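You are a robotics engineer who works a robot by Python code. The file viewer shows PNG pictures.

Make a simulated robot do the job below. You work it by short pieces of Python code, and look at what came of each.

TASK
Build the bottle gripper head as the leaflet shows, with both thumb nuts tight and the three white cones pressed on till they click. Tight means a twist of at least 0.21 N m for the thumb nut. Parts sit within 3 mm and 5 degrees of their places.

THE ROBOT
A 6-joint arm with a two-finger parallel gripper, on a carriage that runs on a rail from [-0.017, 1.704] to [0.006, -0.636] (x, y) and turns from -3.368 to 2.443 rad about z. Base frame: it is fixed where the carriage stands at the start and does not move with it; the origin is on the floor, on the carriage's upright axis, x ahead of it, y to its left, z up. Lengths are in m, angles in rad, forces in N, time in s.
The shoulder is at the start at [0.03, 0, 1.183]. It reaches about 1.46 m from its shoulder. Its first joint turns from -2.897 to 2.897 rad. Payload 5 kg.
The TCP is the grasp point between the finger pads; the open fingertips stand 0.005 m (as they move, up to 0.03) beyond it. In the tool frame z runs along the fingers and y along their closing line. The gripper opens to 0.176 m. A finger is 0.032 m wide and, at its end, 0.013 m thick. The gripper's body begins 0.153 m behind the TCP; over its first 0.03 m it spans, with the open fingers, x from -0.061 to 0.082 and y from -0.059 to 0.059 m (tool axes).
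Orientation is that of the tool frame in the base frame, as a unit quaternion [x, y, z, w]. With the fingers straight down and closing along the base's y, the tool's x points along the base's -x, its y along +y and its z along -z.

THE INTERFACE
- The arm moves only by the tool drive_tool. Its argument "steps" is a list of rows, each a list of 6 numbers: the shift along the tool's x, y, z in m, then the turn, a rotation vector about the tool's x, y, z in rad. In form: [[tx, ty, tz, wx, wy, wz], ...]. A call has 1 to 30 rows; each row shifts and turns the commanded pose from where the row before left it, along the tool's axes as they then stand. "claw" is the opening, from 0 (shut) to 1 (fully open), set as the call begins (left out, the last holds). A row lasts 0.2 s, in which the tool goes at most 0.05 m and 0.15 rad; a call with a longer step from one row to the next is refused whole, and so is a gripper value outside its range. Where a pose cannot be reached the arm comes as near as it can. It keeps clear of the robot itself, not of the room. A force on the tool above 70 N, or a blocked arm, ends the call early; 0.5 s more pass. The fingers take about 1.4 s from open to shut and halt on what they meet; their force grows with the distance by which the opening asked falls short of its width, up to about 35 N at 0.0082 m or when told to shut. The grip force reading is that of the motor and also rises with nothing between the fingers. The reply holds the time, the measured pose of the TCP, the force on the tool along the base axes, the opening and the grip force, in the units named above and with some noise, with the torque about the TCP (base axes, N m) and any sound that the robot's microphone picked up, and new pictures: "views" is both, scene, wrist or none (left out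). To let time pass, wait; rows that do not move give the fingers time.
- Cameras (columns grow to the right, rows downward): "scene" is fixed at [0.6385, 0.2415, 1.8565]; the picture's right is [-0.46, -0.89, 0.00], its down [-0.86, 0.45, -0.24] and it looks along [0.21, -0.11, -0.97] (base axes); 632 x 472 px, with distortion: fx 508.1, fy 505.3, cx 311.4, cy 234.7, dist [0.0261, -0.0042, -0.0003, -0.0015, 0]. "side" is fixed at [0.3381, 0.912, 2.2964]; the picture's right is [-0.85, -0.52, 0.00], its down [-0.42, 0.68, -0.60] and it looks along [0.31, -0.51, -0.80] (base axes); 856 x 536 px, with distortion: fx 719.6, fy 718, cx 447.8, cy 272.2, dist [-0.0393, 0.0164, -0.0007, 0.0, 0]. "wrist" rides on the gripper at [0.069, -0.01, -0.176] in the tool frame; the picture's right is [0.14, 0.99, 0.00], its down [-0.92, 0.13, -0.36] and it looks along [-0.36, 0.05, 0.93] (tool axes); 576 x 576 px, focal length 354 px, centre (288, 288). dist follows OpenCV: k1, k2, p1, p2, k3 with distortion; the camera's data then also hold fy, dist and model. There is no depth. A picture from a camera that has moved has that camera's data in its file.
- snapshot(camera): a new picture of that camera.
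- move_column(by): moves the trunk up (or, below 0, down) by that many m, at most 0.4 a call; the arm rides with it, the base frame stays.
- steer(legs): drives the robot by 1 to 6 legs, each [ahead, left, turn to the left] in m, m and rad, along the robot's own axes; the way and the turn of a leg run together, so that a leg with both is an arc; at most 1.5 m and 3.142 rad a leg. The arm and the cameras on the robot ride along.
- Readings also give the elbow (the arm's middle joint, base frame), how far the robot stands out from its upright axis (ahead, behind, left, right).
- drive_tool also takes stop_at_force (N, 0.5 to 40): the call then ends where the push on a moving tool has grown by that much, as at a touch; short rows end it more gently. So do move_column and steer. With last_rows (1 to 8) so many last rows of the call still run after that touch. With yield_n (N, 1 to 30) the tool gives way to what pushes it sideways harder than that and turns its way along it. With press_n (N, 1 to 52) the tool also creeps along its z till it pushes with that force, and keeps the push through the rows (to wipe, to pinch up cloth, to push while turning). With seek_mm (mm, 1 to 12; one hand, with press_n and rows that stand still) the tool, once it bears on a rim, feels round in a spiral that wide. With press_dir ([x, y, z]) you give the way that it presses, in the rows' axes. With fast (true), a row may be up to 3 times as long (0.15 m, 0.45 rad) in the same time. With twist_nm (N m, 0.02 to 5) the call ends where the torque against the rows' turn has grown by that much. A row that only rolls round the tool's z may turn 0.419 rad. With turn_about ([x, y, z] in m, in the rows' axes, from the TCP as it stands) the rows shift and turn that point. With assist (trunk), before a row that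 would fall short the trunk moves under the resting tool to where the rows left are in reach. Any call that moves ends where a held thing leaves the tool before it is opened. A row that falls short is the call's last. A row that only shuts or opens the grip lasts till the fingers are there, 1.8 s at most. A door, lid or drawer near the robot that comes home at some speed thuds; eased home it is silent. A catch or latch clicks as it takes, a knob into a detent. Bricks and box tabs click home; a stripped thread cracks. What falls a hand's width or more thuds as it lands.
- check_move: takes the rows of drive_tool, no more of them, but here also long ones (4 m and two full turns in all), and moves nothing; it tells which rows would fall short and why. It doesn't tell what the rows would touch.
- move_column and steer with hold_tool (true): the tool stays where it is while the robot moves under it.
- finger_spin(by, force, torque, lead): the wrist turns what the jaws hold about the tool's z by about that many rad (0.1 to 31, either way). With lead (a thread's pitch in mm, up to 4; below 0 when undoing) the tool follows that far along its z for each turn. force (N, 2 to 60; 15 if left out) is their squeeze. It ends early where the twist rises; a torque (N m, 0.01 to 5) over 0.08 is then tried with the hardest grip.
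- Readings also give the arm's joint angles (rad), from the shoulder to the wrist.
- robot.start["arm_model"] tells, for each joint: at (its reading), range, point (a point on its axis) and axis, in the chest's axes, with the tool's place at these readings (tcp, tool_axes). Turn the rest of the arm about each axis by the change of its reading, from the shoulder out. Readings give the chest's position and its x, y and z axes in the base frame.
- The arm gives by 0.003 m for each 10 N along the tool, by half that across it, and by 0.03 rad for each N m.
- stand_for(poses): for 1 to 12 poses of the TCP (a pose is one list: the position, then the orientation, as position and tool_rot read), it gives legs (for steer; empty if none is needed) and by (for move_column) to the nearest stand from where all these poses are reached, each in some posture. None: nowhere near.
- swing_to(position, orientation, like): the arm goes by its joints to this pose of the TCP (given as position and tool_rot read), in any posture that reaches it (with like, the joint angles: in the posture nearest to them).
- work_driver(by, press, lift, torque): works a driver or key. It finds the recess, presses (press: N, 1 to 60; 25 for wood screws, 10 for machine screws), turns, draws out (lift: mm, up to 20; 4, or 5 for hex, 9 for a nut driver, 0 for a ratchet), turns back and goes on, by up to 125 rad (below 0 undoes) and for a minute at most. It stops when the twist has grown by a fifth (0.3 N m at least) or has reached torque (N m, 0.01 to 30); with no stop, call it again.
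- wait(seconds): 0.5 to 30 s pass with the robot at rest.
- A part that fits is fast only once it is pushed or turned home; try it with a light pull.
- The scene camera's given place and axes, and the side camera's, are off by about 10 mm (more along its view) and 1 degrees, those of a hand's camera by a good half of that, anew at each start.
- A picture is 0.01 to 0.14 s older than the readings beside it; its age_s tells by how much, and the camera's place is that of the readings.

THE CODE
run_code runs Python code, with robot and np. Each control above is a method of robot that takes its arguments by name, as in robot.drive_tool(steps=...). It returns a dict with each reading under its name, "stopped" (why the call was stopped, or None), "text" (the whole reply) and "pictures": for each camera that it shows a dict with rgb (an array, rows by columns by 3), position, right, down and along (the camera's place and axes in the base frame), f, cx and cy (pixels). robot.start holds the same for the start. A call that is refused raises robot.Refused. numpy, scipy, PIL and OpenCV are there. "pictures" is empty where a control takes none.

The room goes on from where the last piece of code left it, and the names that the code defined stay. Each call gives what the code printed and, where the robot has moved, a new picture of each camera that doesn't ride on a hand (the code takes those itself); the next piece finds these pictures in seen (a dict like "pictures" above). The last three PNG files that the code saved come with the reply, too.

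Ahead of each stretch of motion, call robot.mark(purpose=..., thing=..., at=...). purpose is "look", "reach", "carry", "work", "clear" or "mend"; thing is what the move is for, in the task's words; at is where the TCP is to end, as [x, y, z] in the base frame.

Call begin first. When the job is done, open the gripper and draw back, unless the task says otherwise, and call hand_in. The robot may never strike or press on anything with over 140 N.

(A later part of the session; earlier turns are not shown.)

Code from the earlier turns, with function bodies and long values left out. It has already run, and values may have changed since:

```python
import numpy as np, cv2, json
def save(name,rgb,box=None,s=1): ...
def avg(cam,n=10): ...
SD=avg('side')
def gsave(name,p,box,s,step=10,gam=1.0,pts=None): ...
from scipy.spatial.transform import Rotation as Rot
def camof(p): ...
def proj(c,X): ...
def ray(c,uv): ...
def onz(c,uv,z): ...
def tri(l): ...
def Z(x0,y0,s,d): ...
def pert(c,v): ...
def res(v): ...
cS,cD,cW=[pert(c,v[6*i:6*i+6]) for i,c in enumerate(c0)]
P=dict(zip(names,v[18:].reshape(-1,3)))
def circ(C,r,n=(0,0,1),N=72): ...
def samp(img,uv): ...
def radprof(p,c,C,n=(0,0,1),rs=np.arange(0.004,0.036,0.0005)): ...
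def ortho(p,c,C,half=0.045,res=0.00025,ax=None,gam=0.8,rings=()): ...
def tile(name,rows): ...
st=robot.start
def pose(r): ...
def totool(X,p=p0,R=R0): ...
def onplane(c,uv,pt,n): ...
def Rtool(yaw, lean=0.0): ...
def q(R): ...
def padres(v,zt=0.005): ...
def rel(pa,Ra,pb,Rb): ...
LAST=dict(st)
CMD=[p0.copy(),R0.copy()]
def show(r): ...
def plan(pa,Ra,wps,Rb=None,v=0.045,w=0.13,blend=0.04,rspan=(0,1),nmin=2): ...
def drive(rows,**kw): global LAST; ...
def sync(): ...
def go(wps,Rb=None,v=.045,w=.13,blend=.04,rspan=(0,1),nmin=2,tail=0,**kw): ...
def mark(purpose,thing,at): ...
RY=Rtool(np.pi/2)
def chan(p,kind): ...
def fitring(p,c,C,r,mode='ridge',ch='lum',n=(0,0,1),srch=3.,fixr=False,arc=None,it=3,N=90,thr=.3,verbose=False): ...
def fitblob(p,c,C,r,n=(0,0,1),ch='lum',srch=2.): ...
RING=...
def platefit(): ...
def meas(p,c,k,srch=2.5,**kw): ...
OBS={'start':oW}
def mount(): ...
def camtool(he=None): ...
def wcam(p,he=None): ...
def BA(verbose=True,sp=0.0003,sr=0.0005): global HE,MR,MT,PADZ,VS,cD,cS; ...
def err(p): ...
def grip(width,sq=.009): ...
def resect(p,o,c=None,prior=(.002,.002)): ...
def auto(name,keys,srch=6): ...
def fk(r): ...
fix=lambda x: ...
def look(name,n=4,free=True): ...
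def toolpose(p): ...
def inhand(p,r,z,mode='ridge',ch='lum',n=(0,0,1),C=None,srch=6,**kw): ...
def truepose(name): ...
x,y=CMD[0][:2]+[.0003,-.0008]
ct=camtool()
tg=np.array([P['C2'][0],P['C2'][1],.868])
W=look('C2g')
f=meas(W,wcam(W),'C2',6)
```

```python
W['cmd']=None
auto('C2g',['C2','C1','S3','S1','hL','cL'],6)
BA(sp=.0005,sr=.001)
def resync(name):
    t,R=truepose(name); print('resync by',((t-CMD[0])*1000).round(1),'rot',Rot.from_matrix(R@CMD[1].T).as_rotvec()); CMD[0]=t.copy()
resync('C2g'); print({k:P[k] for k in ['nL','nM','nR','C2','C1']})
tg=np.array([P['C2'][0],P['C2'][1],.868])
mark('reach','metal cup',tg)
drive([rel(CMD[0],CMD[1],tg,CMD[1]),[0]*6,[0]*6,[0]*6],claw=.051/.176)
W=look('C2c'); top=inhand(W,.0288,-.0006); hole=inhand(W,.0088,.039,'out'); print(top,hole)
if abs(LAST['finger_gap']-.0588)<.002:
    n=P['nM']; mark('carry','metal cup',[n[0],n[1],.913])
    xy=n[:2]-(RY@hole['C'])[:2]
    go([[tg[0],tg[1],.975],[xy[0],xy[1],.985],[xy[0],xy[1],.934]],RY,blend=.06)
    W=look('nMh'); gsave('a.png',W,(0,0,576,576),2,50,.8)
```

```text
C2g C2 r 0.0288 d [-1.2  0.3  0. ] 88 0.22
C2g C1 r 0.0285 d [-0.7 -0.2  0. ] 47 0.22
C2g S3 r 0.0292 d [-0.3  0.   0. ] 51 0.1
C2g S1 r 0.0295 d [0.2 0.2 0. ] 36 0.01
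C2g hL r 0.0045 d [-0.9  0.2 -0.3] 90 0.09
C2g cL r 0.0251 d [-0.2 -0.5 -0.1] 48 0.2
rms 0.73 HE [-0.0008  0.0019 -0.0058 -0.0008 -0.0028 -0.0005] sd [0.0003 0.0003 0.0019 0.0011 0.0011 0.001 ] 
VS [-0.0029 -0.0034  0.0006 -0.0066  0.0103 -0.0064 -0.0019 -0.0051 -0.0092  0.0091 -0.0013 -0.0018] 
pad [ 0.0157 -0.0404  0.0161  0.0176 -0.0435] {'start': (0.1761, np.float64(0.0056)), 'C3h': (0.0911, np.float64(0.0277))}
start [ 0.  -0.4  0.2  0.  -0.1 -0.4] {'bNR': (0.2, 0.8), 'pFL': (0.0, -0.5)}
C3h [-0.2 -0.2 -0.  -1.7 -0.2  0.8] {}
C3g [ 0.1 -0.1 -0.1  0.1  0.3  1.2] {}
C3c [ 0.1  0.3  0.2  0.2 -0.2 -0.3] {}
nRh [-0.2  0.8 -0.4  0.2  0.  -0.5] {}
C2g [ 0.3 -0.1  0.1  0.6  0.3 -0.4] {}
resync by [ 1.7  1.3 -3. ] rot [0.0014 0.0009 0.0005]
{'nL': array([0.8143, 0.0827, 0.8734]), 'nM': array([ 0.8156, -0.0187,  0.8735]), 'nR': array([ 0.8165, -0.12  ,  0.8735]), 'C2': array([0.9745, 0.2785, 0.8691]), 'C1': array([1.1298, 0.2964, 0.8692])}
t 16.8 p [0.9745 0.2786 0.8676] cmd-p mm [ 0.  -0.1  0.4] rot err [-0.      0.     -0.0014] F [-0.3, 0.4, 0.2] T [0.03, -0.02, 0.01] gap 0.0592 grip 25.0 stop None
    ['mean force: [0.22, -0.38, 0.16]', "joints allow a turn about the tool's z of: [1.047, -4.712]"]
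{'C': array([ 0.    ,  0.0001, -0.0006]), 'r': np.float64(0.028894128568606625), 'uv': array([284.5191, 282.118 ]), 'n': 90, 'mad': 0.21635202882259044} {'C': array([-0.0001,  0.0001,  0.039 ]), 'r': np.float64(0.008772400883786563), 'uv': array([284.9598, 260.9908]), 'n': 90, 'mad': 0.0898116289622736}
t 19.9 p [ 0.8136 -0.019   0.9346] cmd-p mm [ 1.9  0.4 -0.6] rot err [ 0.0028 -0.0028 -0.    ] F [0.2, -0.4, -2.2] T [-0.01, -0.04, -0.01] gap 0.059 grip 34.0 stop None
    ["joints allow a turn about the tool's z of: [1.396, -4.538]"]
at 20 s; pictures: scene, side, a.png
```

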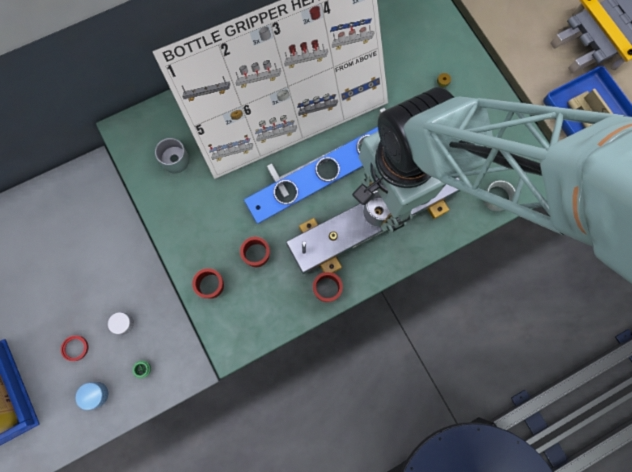

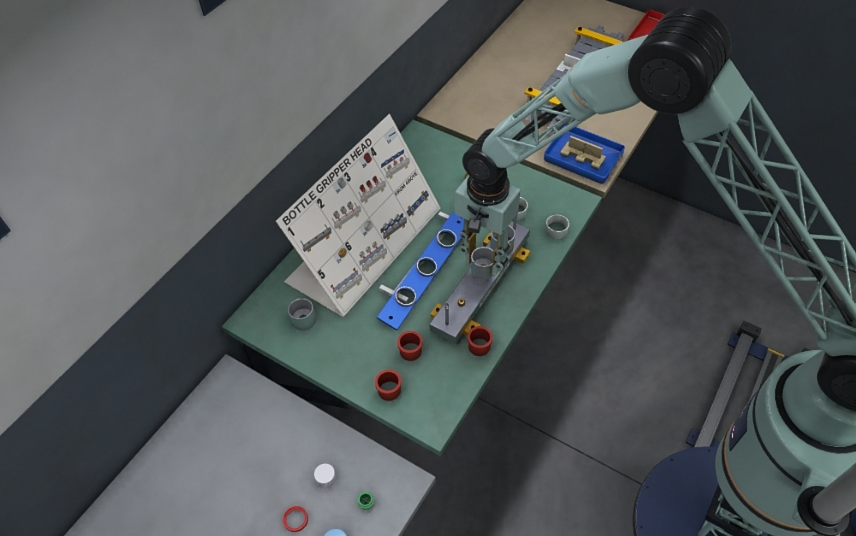

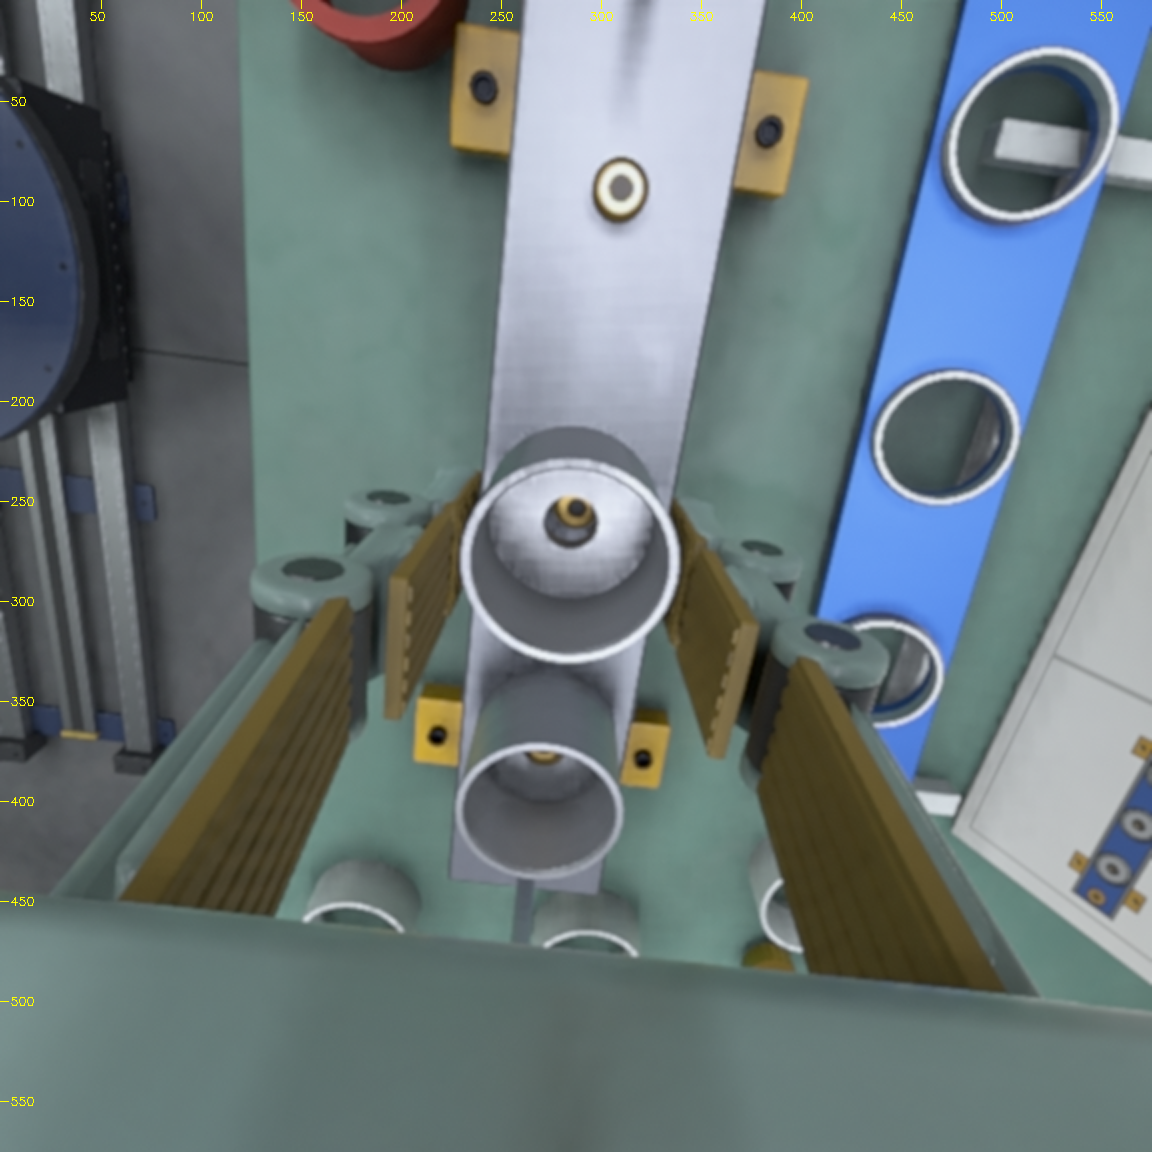

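```python
P['UR']=np.r_[P['nR'][:2],.9135]; RING['UR']=RING['C1']
auto('nMh',['nL','nM','cL','cM','UR'],5)
OBS['nMh'].update(Z(0,0,2,dict(fFL=(769,131),fNR=(438,735),fFR=(643,758))))
t,R=truepose('nMh'); top=inhand(W,.0288,-.0006); hole=inhand(W,.0088,.039,'out',arc=lambda d:d[:,0]<.005)
hb=t+R@hole['C']; d=(P['nM']-hb)[:2]; print(t,CMD[0],hb,t+R@top['C'],d)
c,_=resect(W,OBS['nMh'],prior=(.0007,.0012)); print('UR',tri([(c,OBS['nMh']['UR']),(cS,meas(seen['scene'],cS,'UR')['uv'])]) if 0 else onz(c,OBS['nMh']['UR'],.9135))
OBS['nMh'].pop('UR')
assert np.abs(d).max()<.004
x,y=CMD[0][:2]+d
go([[x,y,.928],[x,y,.908]],v=.005,stop_at_force=7,blend=.003)
W=look('nMd',free=False); gsave('b.png',W,(220,200,350,350),7,10,.8)
```

```text
nMh nL r 0.0036 d [ 0.9 -1.   0. ] 90 0.09
nMh nM r 0.0034 d [ 0.5 -1.2  0. ] 90 0.02
nMh cL r 0.0238 d [ 0.3 -1.   0.1] 90 0.2
nMh cM r 0.0238 d [ 0.5 -1.1  0.2] 90 0.1
nMh UR r 0.0286 d [ 0.7 -2.3  0. ] 90 0.1
[ 0.8134 -0.0176  0.9349] [ 0.8155 -0.0186  0.934 ] [ 0.8133 -0.0178  0.8959] [ 0.8135 -0.0176  0.9355] [ 0.0022 -0.0009]
UR [[ 0.8168 -0.1214  0.9135]]
t 21.9 p [ 0.8163 -0.0208  0.9135] cmd-p mm [ 1.4  1.3 -5.5] rot err [-0.0042 -0.0042 -0.0014] F [-1.2, 1.6, -1.3] T [0.09, 0.06, -0.01] gap 0.059 grip 34.0 stop stopped in row 8: the force on the tool changed by as much as was asked; the commanded pose now lies on the row's line, as far along as the tool got
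    ["joints allow a turn about the tool's z of: [1.396, -4.538]", "stopped in row 8: the force on the tool changed by as much as was asked; the commanded pose now lies on the row's line, as far along as the tool got"]
at 22 s; pictures: scene, side, b.png
```

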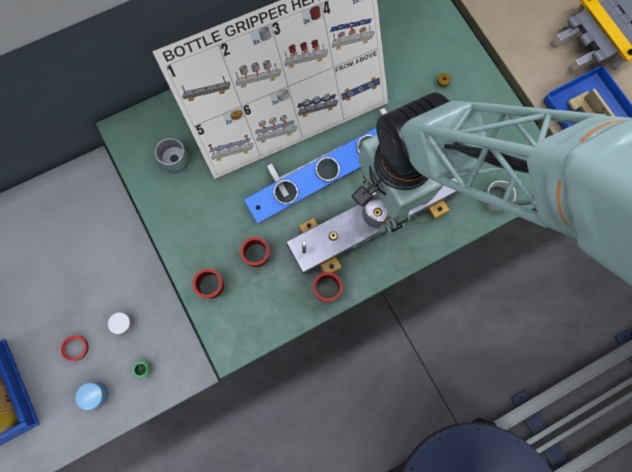

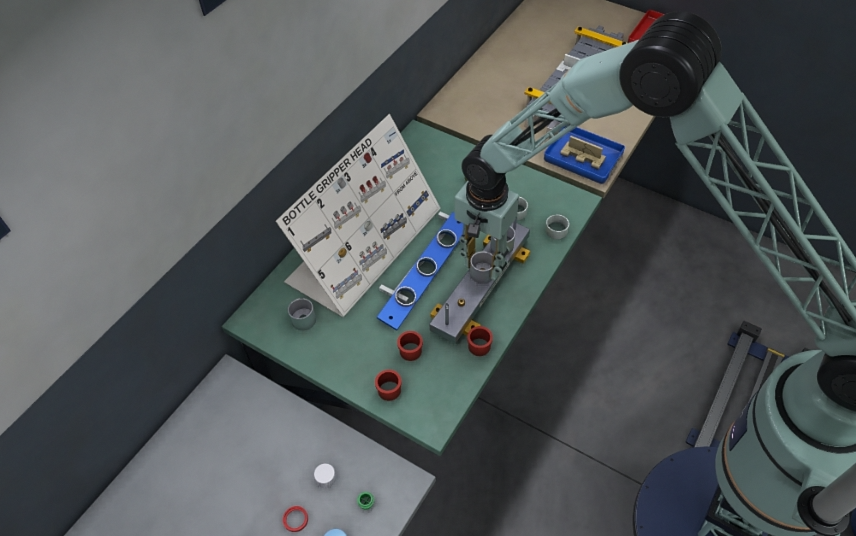

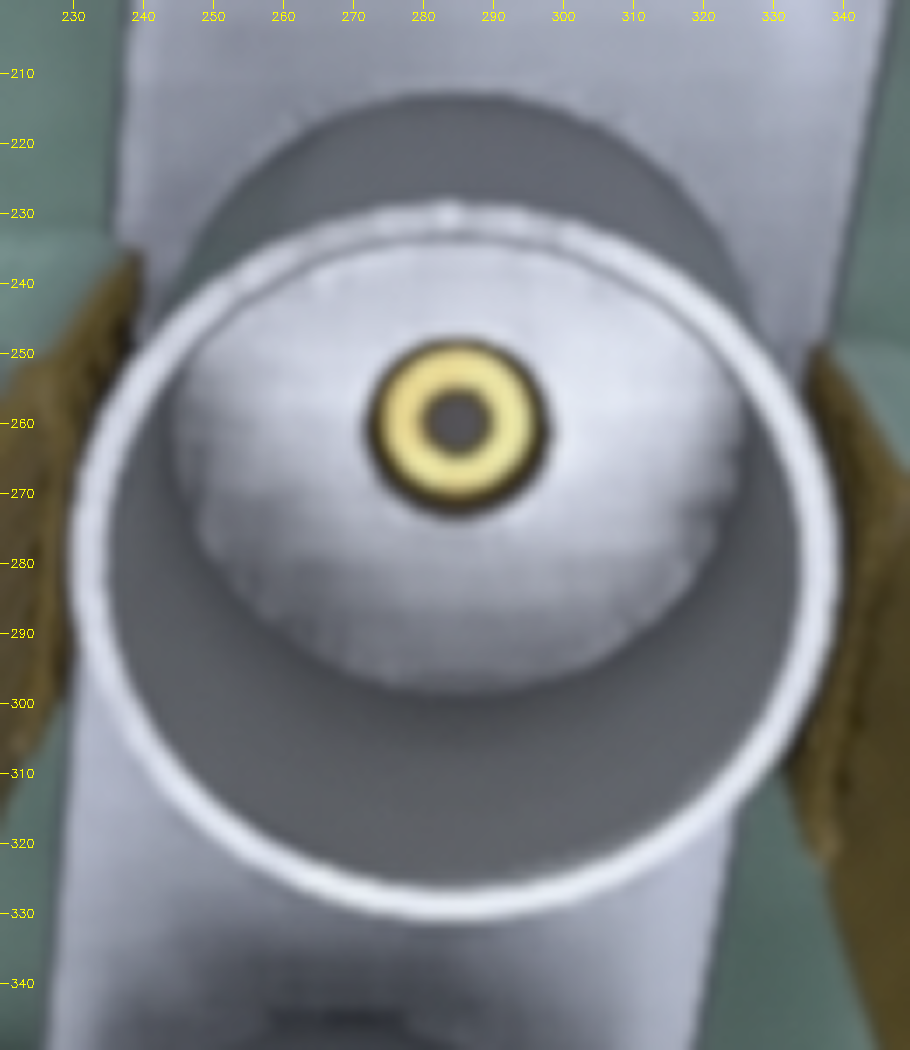

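```python
def fused(r): return .5*pose(r)[0]+.5*(fk(r)[0]+[0,0,.001])
CMD[0][2]=LAST['position'][2]
mark('clear','metal cup',[.85,.0,1.0])
drive([[0]*6],claw=.47)
go([[CMD[0][0],CMD[0][1],.97],[.86,.01,1.0]],RY,blend=.05)
mark('reach','metal cup',[P['C1'][0],P['C1'][1],.868])
r=robot.steer(legs=[[-.0016,.16,0]]); LAST=r; print(r['text'])
print(fused(r),fk(r)[0],CMD[0])
```

```text
t 22.7 p [ 0.8159 -0.0222  0.9134] cmd-p mm [1.8 2.7 0.1] rot err [ 0.0014  0.0014 -0.0028] F [-0.2, 0.8, 0.4] T [0.02, 0.01, 0.01] gap 0.0826 grip 0.1 stop None
    ['mean force: [-1.02, 1.14, -0.24]', "joints allow a turn about the tool's z of: [1.396, -4.538]"]
t 24.0 p [0.8598 0.009  1.0008] cmd-p mm [ 0.2  1.  -0.8] rot err [ 0.0028 -0.     -0.    ] F [0.2, 0.3, -0.2] T [-0.02, 0.04, 0.01] gap 0.0826 grip 0.1 stop None
    ["joints allow a turn about the tool's z of: [1.396, -4.538]"]
time_s: 25.6
position: [0.8564, 0.1666, 1.001]
tool_rot: [0.708, 0.706, -0.001, 0.001]
ft_force: [0.6, -0.6, -0.1]
ft_torque: [0.0, 0.01, 0.0]
finger_gap: 0.0826
finger_force: 0.0
joint angles: [-0.012, 0.73, 0.0, 1.635, -0.003, 0.777, 1.583]
elbow: [0.4927, 0.1651, 1.6381]
trunk travel left (down, up): [-0.15, 0.2]
robot x, y, heading: [-0.0018, 0.1562, -0.004]
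stands out: [0.929, 0.247, 1.776, 1.027]
chest position: [-0.0016, 0.1591, 1.1833]
chest axes: [[1.0, -0.0008, 0.0], [0.0008, 1.0, 0.0], [0.0, 0.0, 1.0]]
[0.8566 0.1675 1.0012] [0.8568 0.1685 1.0003] [0.86 0.01 1.  ]
at 26 s; pictures: scene, side
```

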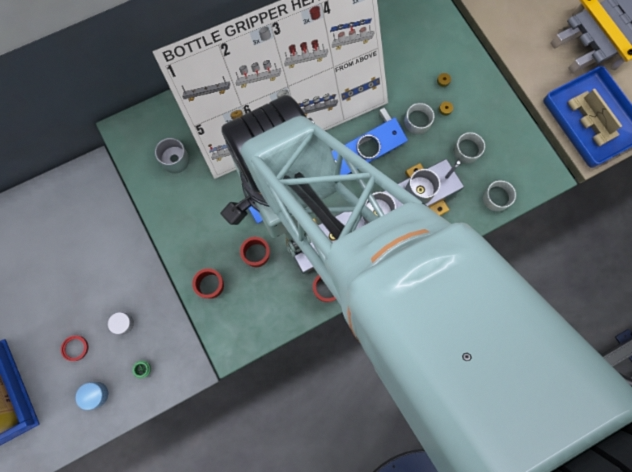

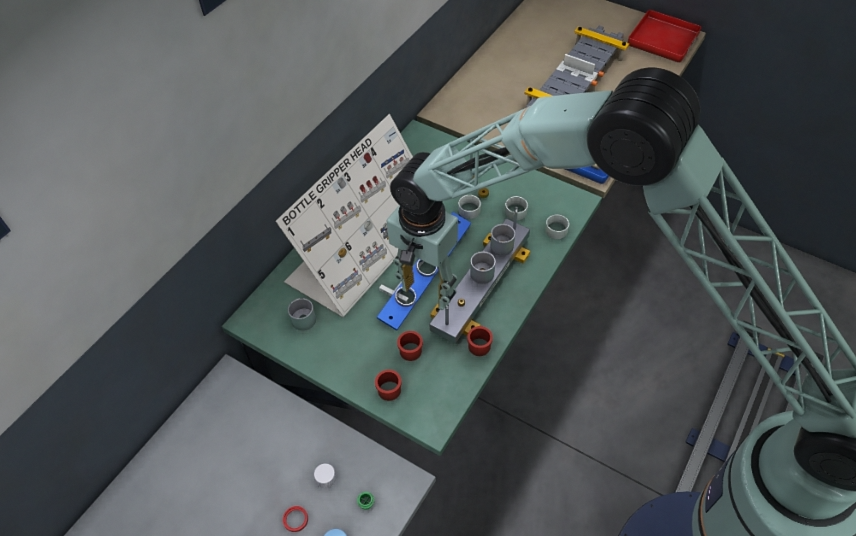

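```python
def fk(r):
    m=st['arm_model']; T=np.eye(4)
    for a,a0,pt,ax in zip(r['joint angles'],m['at'],m['point'],m['axis']):
        ax=np.array(ax,float)
        if np.linalg.norm(ax)<.5: continue
        R=Rot.from_rotvec(ax/np.linalg.norm(ax)*(a-a0)).as_matrix(); A=np.eye(4); A[:3,:3]=R; A[:3,3]=np.array(pt)-R@pt; T=T@A
    Rc=np.array(r['chest axes'],float).T
    return Rc@(T@np.r_[m['tcp'],1])[:3]+r['chest position'],Rc@T[:3,:3]@np.array(m['tool_axes']).T
CMD[0]=fused(LAST); CMD[1]=Rot.from_rotvec([0,0,.0008]).as_matrix()@RY
W=look('mid',free=False)
auto('mid',['S1','S2','S3','nL','sL','hL','cL','cM'],5)
c=wcam(W); gsave('a.png',W,(0,0,576,576),2,50,.8,np.vstack([proj(c,P[k]) for k in ['S1','S2','S3','nL','sL','hL','cL','cM','lBL','bFL','bNL']]))
RC=Rtool(np.radians(105),.18)
g1=np.r_[P['C1'][:2],.867]+RC[:,2]*0-0*RC[:,0]
rows,ps,Rs=plan(CMD[0],CMD[1],[[1.02,.315,.98],g1-RC[:,2]*.085,g1],RC,blend=.05,rspan=(0,.7))
print(len(rows),robot.check_move(steps=[[float(x) for x in r] for r in rows])['text']); print(ps)
```

```text
mid S1 r 0.0293 d [ 0.4 -0.6  0. ] 90 0.1
mid S2 r 0.0294 d [ 0.4 -0.7  0. ] 66 0.1
mid S3 r 0.0297 d [ 0.8 -0.3  0. ] 34 0.16
mid nL r 0.0032 d [-0.1 -1.2  0. ] 90 0.01
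mid sL r 0.003 d [ 0.2 -0.8  0. ] 90 0.21
mid hL r 0.0046 d [ 0.4 -1.1  0.1] 90 0.01
mid cL r 0.0241 d [-0.1 -0.9 -0. ] 32 0.02
mid cM r 0.024 d [-0.2 -1.5 -0. ] 90 0.19
11 every row is in reach
[[0.8566 0.1672 1.0012]
 [0.8675 0.1771 0.9998]
 [0.8893 0.1968 0.9969]
 [0.922  0.2264 0.9927]
 [0.9547 0.256  0.9885]
 [0.9876 0.2854 0.9842]
 [1.0254 0.3071 0.9773]
 [1.0677 0.3132 0.9668]
 [1.1076 0.3106 0.9487]
 [1.1273 0.3041 0.9106]
 [1.1291 0.299  0.8815]
 [1.1298 0.2964 0.867 ]]
at 26 s; pictures: scene, side, a.png
```

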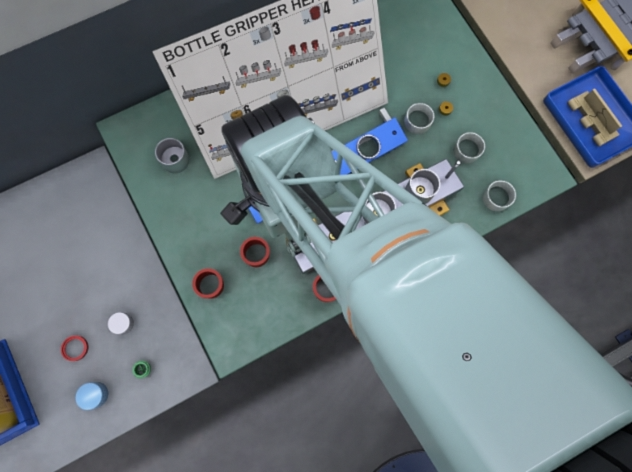

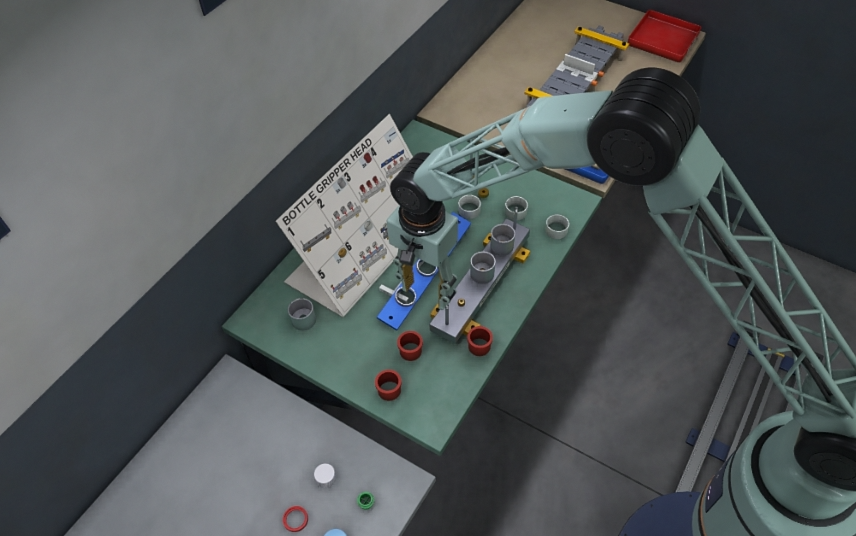

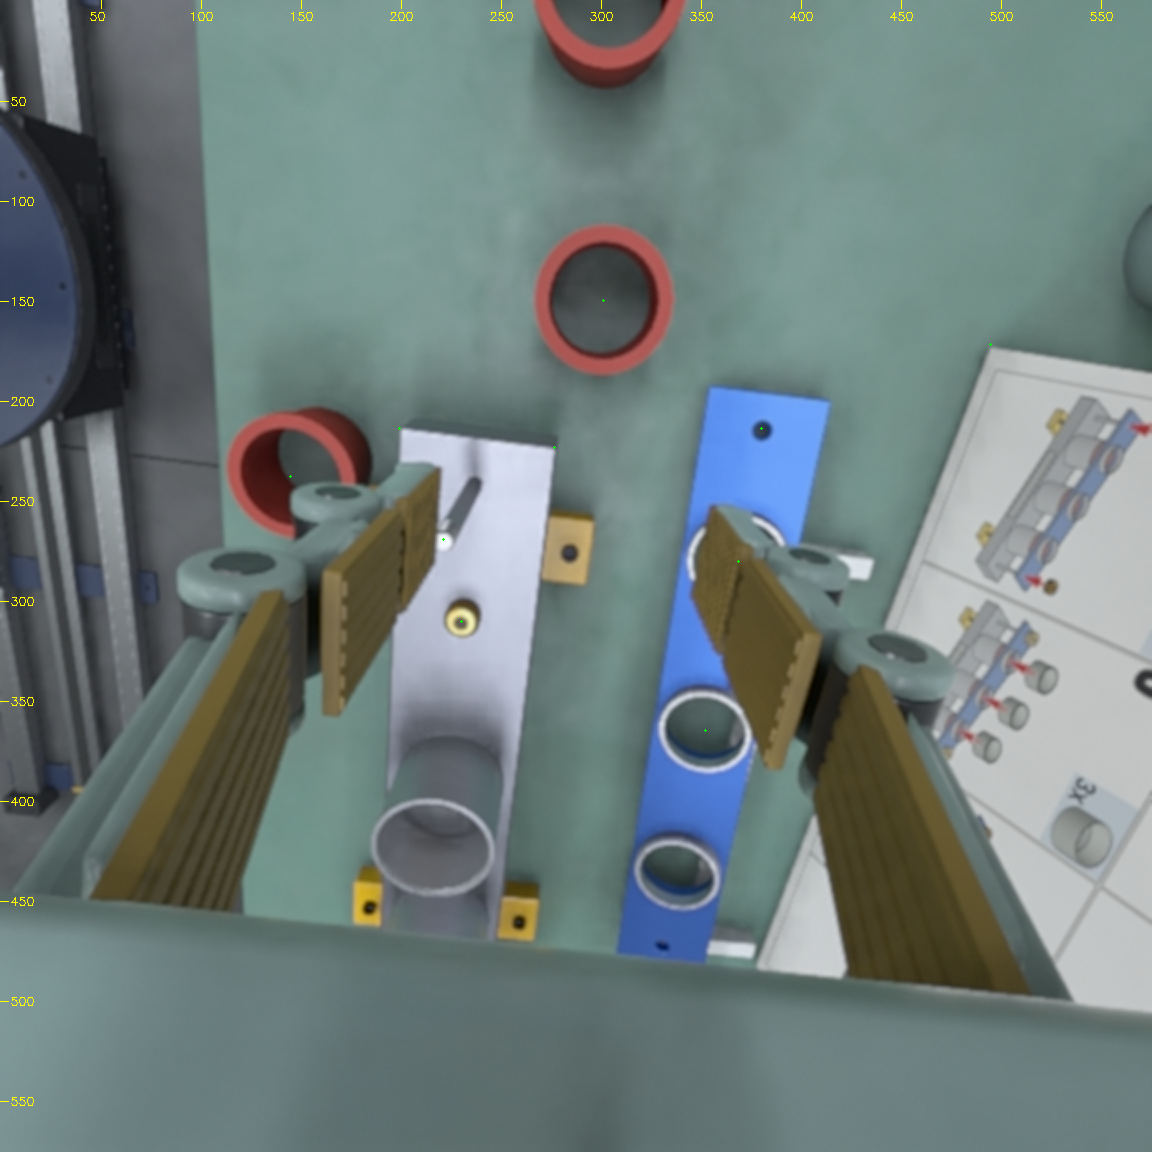

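```python
gsave('b.png',W,(440,180,576,460),4,0,1)
OBS['mid'].pop('cL'); OBS['mid'].update(Z(0,0,2,dict(fFL=(569,553),fNR=(370,908),fFR=(519,922))))
BA(sp=.0006,sr=.001,verbose=False); resync('mid')
g1=np.r_[P['C1'][:2],.854]-RC[:,2]*.013
mark('reach','metal cup',g1)
go([[1.02,.318,.985],g1-RC[:,2]*.10,g1],RC,v=.038,blend=.045,rspan=(0,.7))
W=look('C1g'); f=meas(W,wcam(W),'C1',6); print(f,totool(f['C'],*toolpose(W)),totool(P['C1'],g1,RC))
gsave('a.png',W,(0,0,576,576),2,50,.8)
```

```text
rms 0.75 HE [-0.0008  0.0019 -0.0057 -0.0005 -0.0028 -0.0009] sd [0.0003 0.0003 0.0019 0.001  0.0009 0.001 ] 
VS [-0.0019 -0.0041  0.0014 -0.0061  0.0113 -0.0065 -0.001  -0.0044 -0.0082  0.0089 -0.0006 -0.002 ] 
pad [ 0.0157 -0.0404  0.0161  0.0176 -0.0435] {'start': (0.1761, np.float64(0.0056)), 'C3h': (0.0911, np.float64(0.0278))}
resync by [ 0.2  0.3 -0.4] rot [-0.0044 -0.0011 -0.0006]
t 28.8 p [1.1296 0.2991 0.8638] cmd-p mm [-0.1 -0.6  3. ] rot err [-0.0008 -0.0054 -0.0011] F [0.1, 0.1, -0.2] T [-0.03, 0.01, 0.01] gap 0.0826 grip 0.1 stop None
    ["joints allow a turn about the tool's z of: [1.396, -4.538]"]
{'C': array([1.1306, 0.2951, 0.8689]), 'r': np.float64(0.028868452316819518), 'uv': array([282.7608, 291.5093]), 'n': 81, 'mad': 0.2540314278183814} [-0.0046 -0.0002 -0.0031] [-0.0027 -0.     -0.0017]
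at 29 s; pictures: scene, side, b.png, a.png
```

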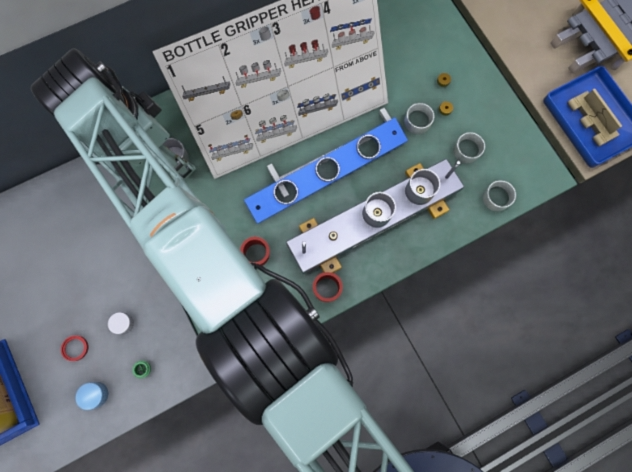

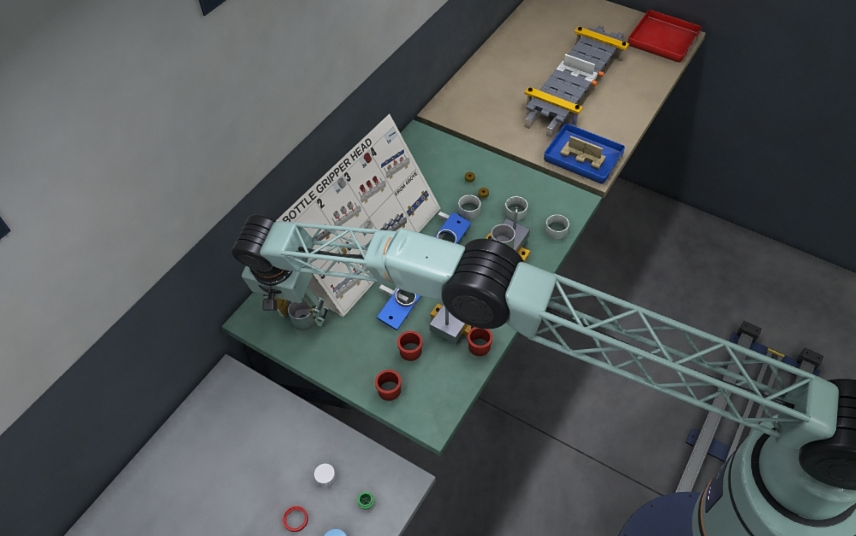

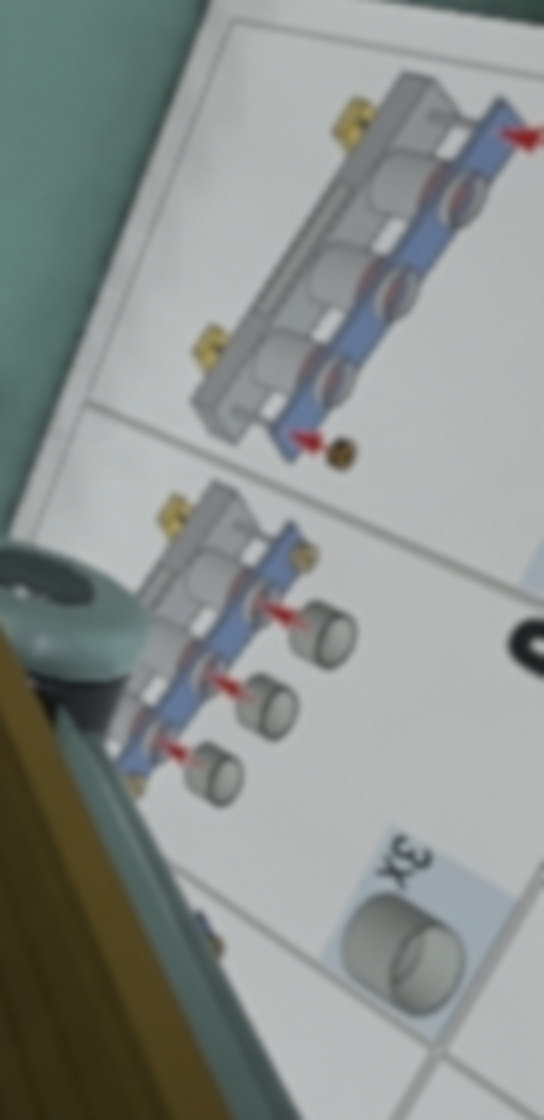

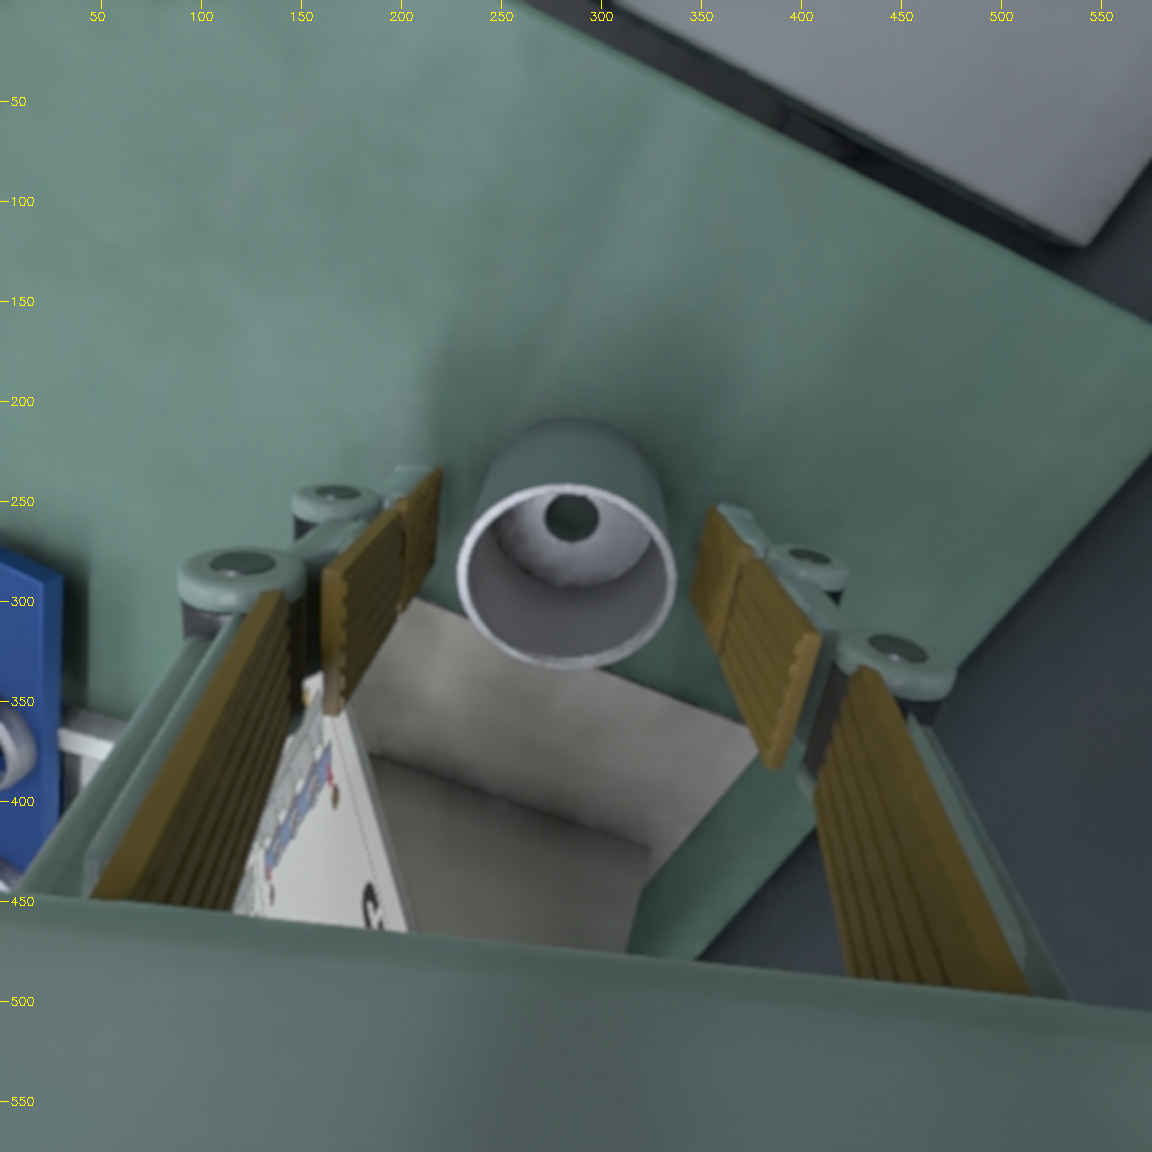

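```python
grip(.060)
W=look('C1c',free=False); t,R=toolpose(W); nt=R.T@[0,0,-1.]
def held(W,r0,C0,nt,mode='ridge',ch='lum',**kw):
    # depth from the known radius
    C=np.array(C0,float); ct=camtool()
    for i in range(2):
        f=fitring(W,ct,C,r0,mode,ch,nt,6,**kw); C=ct['t']+(f['C']-ct['t'])*r0/f['r']
    return C,f
top,f=held(W,.0288,[-.0046,0,-.003],nt); hole=fitring(W,camtool(),top+nt*.0396,.0088,'out','lum',nt,4); print(top,f,top+nt*.0396,hole,nt)
if abs(LAST['finger_gap']-.0588)<.002:
    n=P['nL']; tg=np.r_[n[:2],.895]-RC@hole['C']; print(tg)
    mark('carry','metal cup',tg-[0,0,.021])
    go([CMD[0]-RC[:,2]*.10,[1.02,.318,1.0],[tg[0],tg[1],1.025],tg],RC,blend=.045)
    W=look('nLh'); gsave('a.png',W,(0,0,576,576),2,50,.8)
```

```text
t 30.0 p [1.1297 0.3006 0.8636] cmd-p mm [-0.2 -2.1  3.2] rot err [ 0.0041  0.0011 -0.0003] F [0.0, -0.2, -0.6] T [0.01, -0.03, -0.04] gap 0.0581 grip 27.4 stop None
    ['mean force: [-0.17, 0.15, 0.17]', "joints allow a turn about the tool's z of: [1.396, -4.538]"]
[-0.0057  0.0004 -0.0029] {'C': array([-0.0056,  0.0004, -0.0029]), 'r': np.float64(0.028784722302947197), 'uv': array([283.6106, 293.3452]), 'n': 83, 'mad': 0.2516167474311501} [0.0015 0.0004 0.0361] {'C': array([0.0016, 0.0001, 0.0361]), 'r': np.float64(0.00883320618768238), 'uv': array([285.3914, 259.786 ]), 'n': 90, 'mad': 0.09898821524777429} [ 0.1823 -0.0018  0.9832]
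[0.8131 0.087  0.9308]
t 33.5 p [0.813  0.0877 0.9295] cmd-p mm [ 0.1 -0.7  1.3] rot err [ 0.0016 -0.0019  0.0015] F [-0.3, 0.4, -1.4] T [0.01, -0.1, 0.04] gap 0.0581 grip 27.5 stop None
    ["joints allow a turn about the tool's z of: [1.396, -4.538]"]
at 34 s; pictures: scene, side, a.png
```

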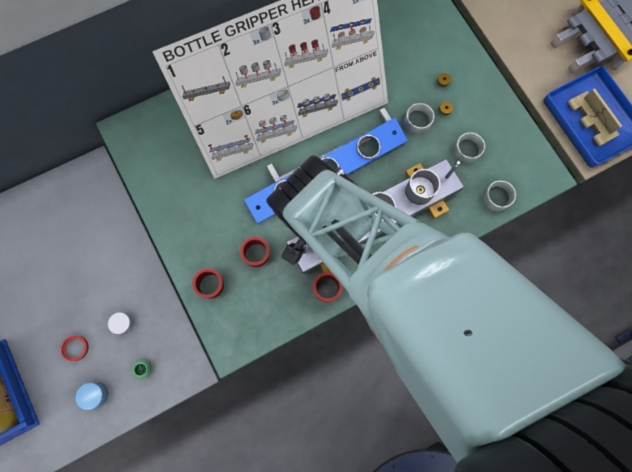

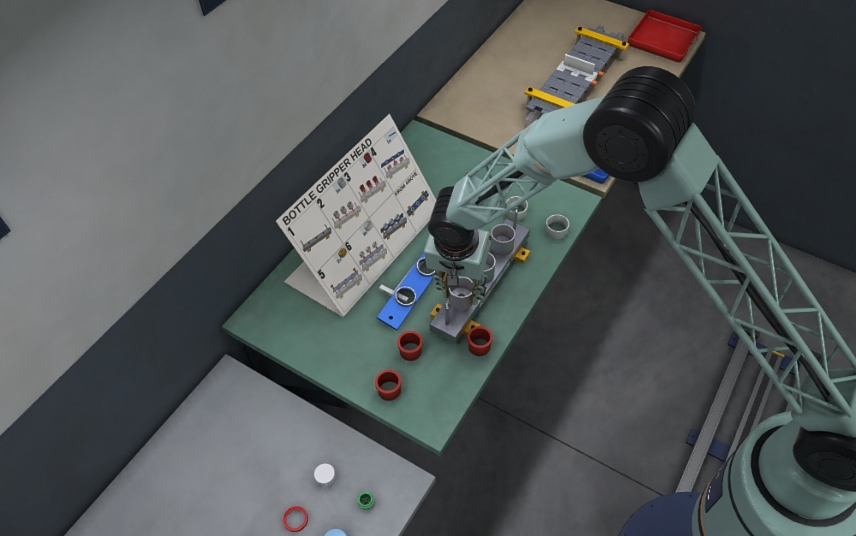

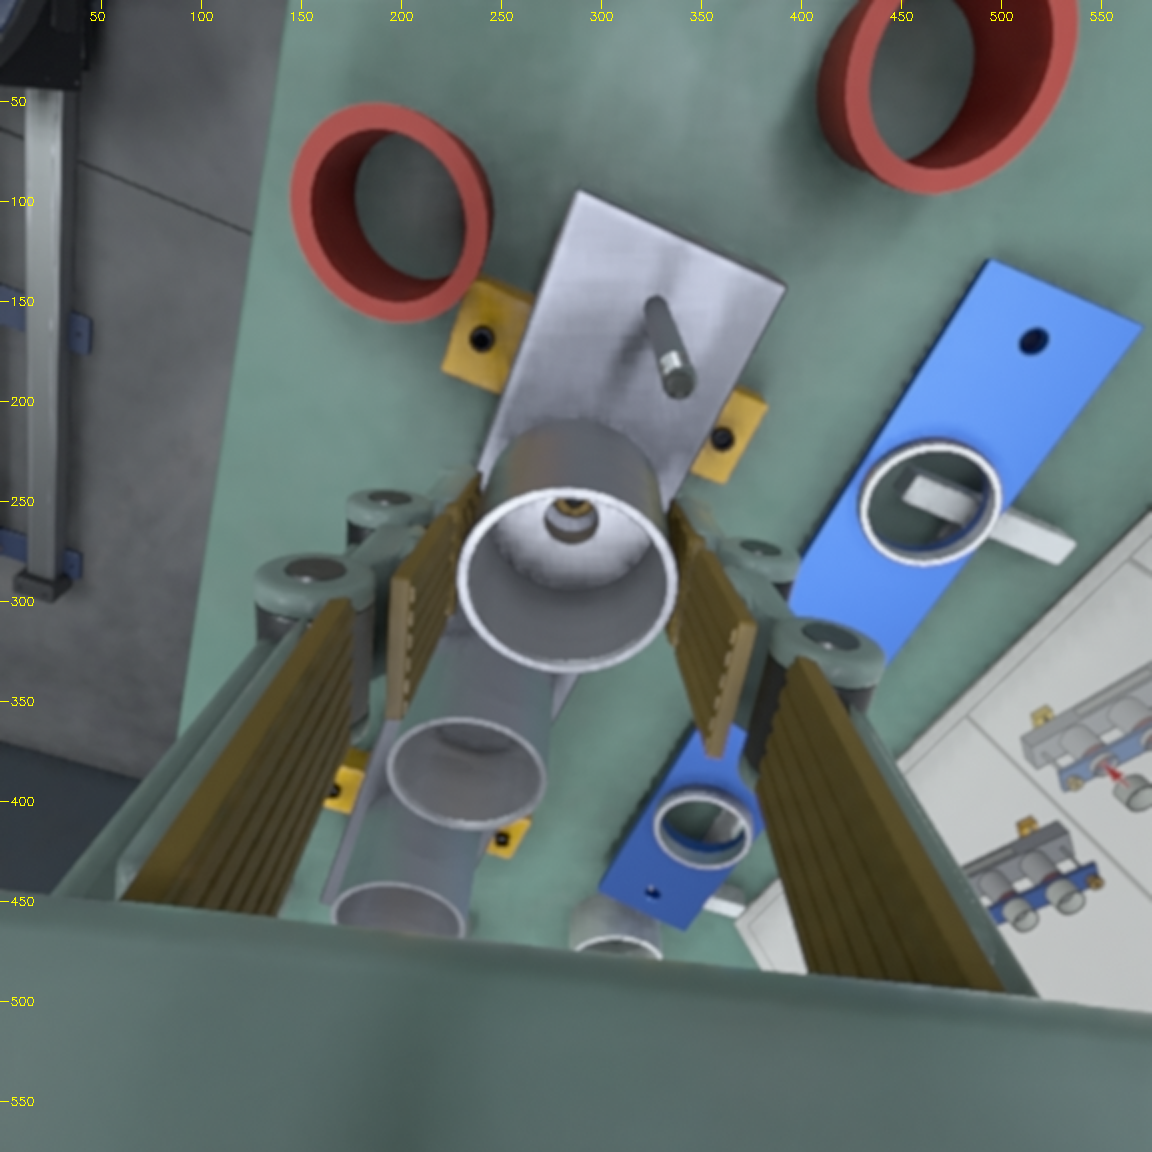

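```python
auto('nLh',['S1','S2','hL','cL','cR'],5)
OBS['nLh'].update(Z(0,0,2,dict(fFL=(721,439),fFR=(503,838),bNL=(579,190),bFL=(788,288),pNL=(989,259),pFL=(1143,326),sL=(679,384))))
BA(sp=.0006,sr=.001); 
t,R=truepose('nLh'); top,f=held(W,.0288,top,nt); hole=fitring(W,camtool(),top+nt*.0396,.0088,'out','lum',nt,3,arc=lambda d:d[:,0]<.004)
hb=t+R@hole['C']; d=(P['nL']-hb)[:2]; print(t,CMD[0],hb,t+R@top,d,R@nt)
assert np.abs(d).max()<.004
x,y=CMD[0][:2]+d; z=CMD[0][2]
go([[x,y,z-.006],[x,y,z-.026]],v=.005,stop_at_force=7,blend=.003)
W=look('nLd',free=False); gsave('b.png',W,(220,200,350,350),7,10,.8)
t,R=toolpose(W); print('rim z',t+R@top)
```

```text
nLh S1 r 0.0294 d [ 1.7 -1.   0. ] 58 0.09
nLh S2 r 0.0294 d [ 1.4 -1.3  0. ] 87 0.1
nLh hL r 0.0046 d [ 1.5 -1.5  0.5] 90 0.1
nLh cL r 0.0238 d [ 0.8 -1.4  0.3] 90 0.2
nLh cR r 0.0238 d [ 1.  -1.6  0.3] 90 0.31
rms 0.81 HE [-0.0007  0.002  -0.0072  0.0004 -0.0031 -0.0012] sd [0.0003 0.0003 0.0019 0.001  0.0009 0.001 ] 
VS [-0.0014 -0.0037  0.003  -0.0067  0.0118 -0.0065 -0.0004 -0.0035 -0.0071  0.0082 -0.0003 -0.002 ] 
pad [ 0.0157 -0.0404  0.0161  0.0176 -0.0436] {'start': (0.1761, np.float64(0.0042)), 'C3h': (0.0911, np.float64(0.0263))}
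start [ 0.1 -0.9  0.3  0.1  0.1 -0.7] {'bNR': (0.1, 0.7), 'sR': (-0.6, 0.1)}
C3h [-0.1 -0.3  0.1 -2.2 -0.5  0.3] {'bNL': (0.5, -0.2)}
C3g [ 0.2 -0.3  0.   0.2  0.2  0.9] {}
C3c [ 0.5  0.1  0.4  0.5  0.7 -1.2] {}
nRh [-0.1  0.2 -0.3 -0.1 -0.4 -0.6] {}
C2g [ 0.6 -0.4 -0.1  0.6  0.2 -1.4] {'hL': (0.3, 0.6)}
nMh [-0.5  0.3  0.1  0.2 -0.1  0.3] {}
mid [-0.   0.3 -0.4  0.1  0.   2.2] {}
nLh [-1.1  1.  -0.1 -0.5  0.5  1.2] {'fFL': (0.7, -0.2), 'bNL': (-0.8, 0.0)}
[0.8121 0.0885 0.9305] [0.8131 0.087  0.9308] [0.8131 0.0847 0.8971] [0.8132 0.0847 0.9367] [ 0.0015 -0.0026] [-0.0037  0.0004 -1.    ]
t 35.3 p [0.8137 0.0842 0.9177] cmd-p mm [  1.    0.2 -12.9] rot err [ 0.0004 -0.0038 -0.0012] F [-0.5, 0.1, -0.5] T [0.06, 0.14, 0.0] gap 0.0581 grip 27.6 stop stopped in row 6: the force on the tool changed by as much as was asked; the commanded pose now lies on the row's line, as far along as the tool got
    ["joints allow a turn about the tool's z of: [1.396, -4.538]", "stopped in row 6: the force on the tool changed by as much as was asked; the commanded pose now lies on the row's line, as far along as the tool got"]
rim z [0.8157 0.0801 0.9246]
at 35 s; pictures: scene, side, b.png
```

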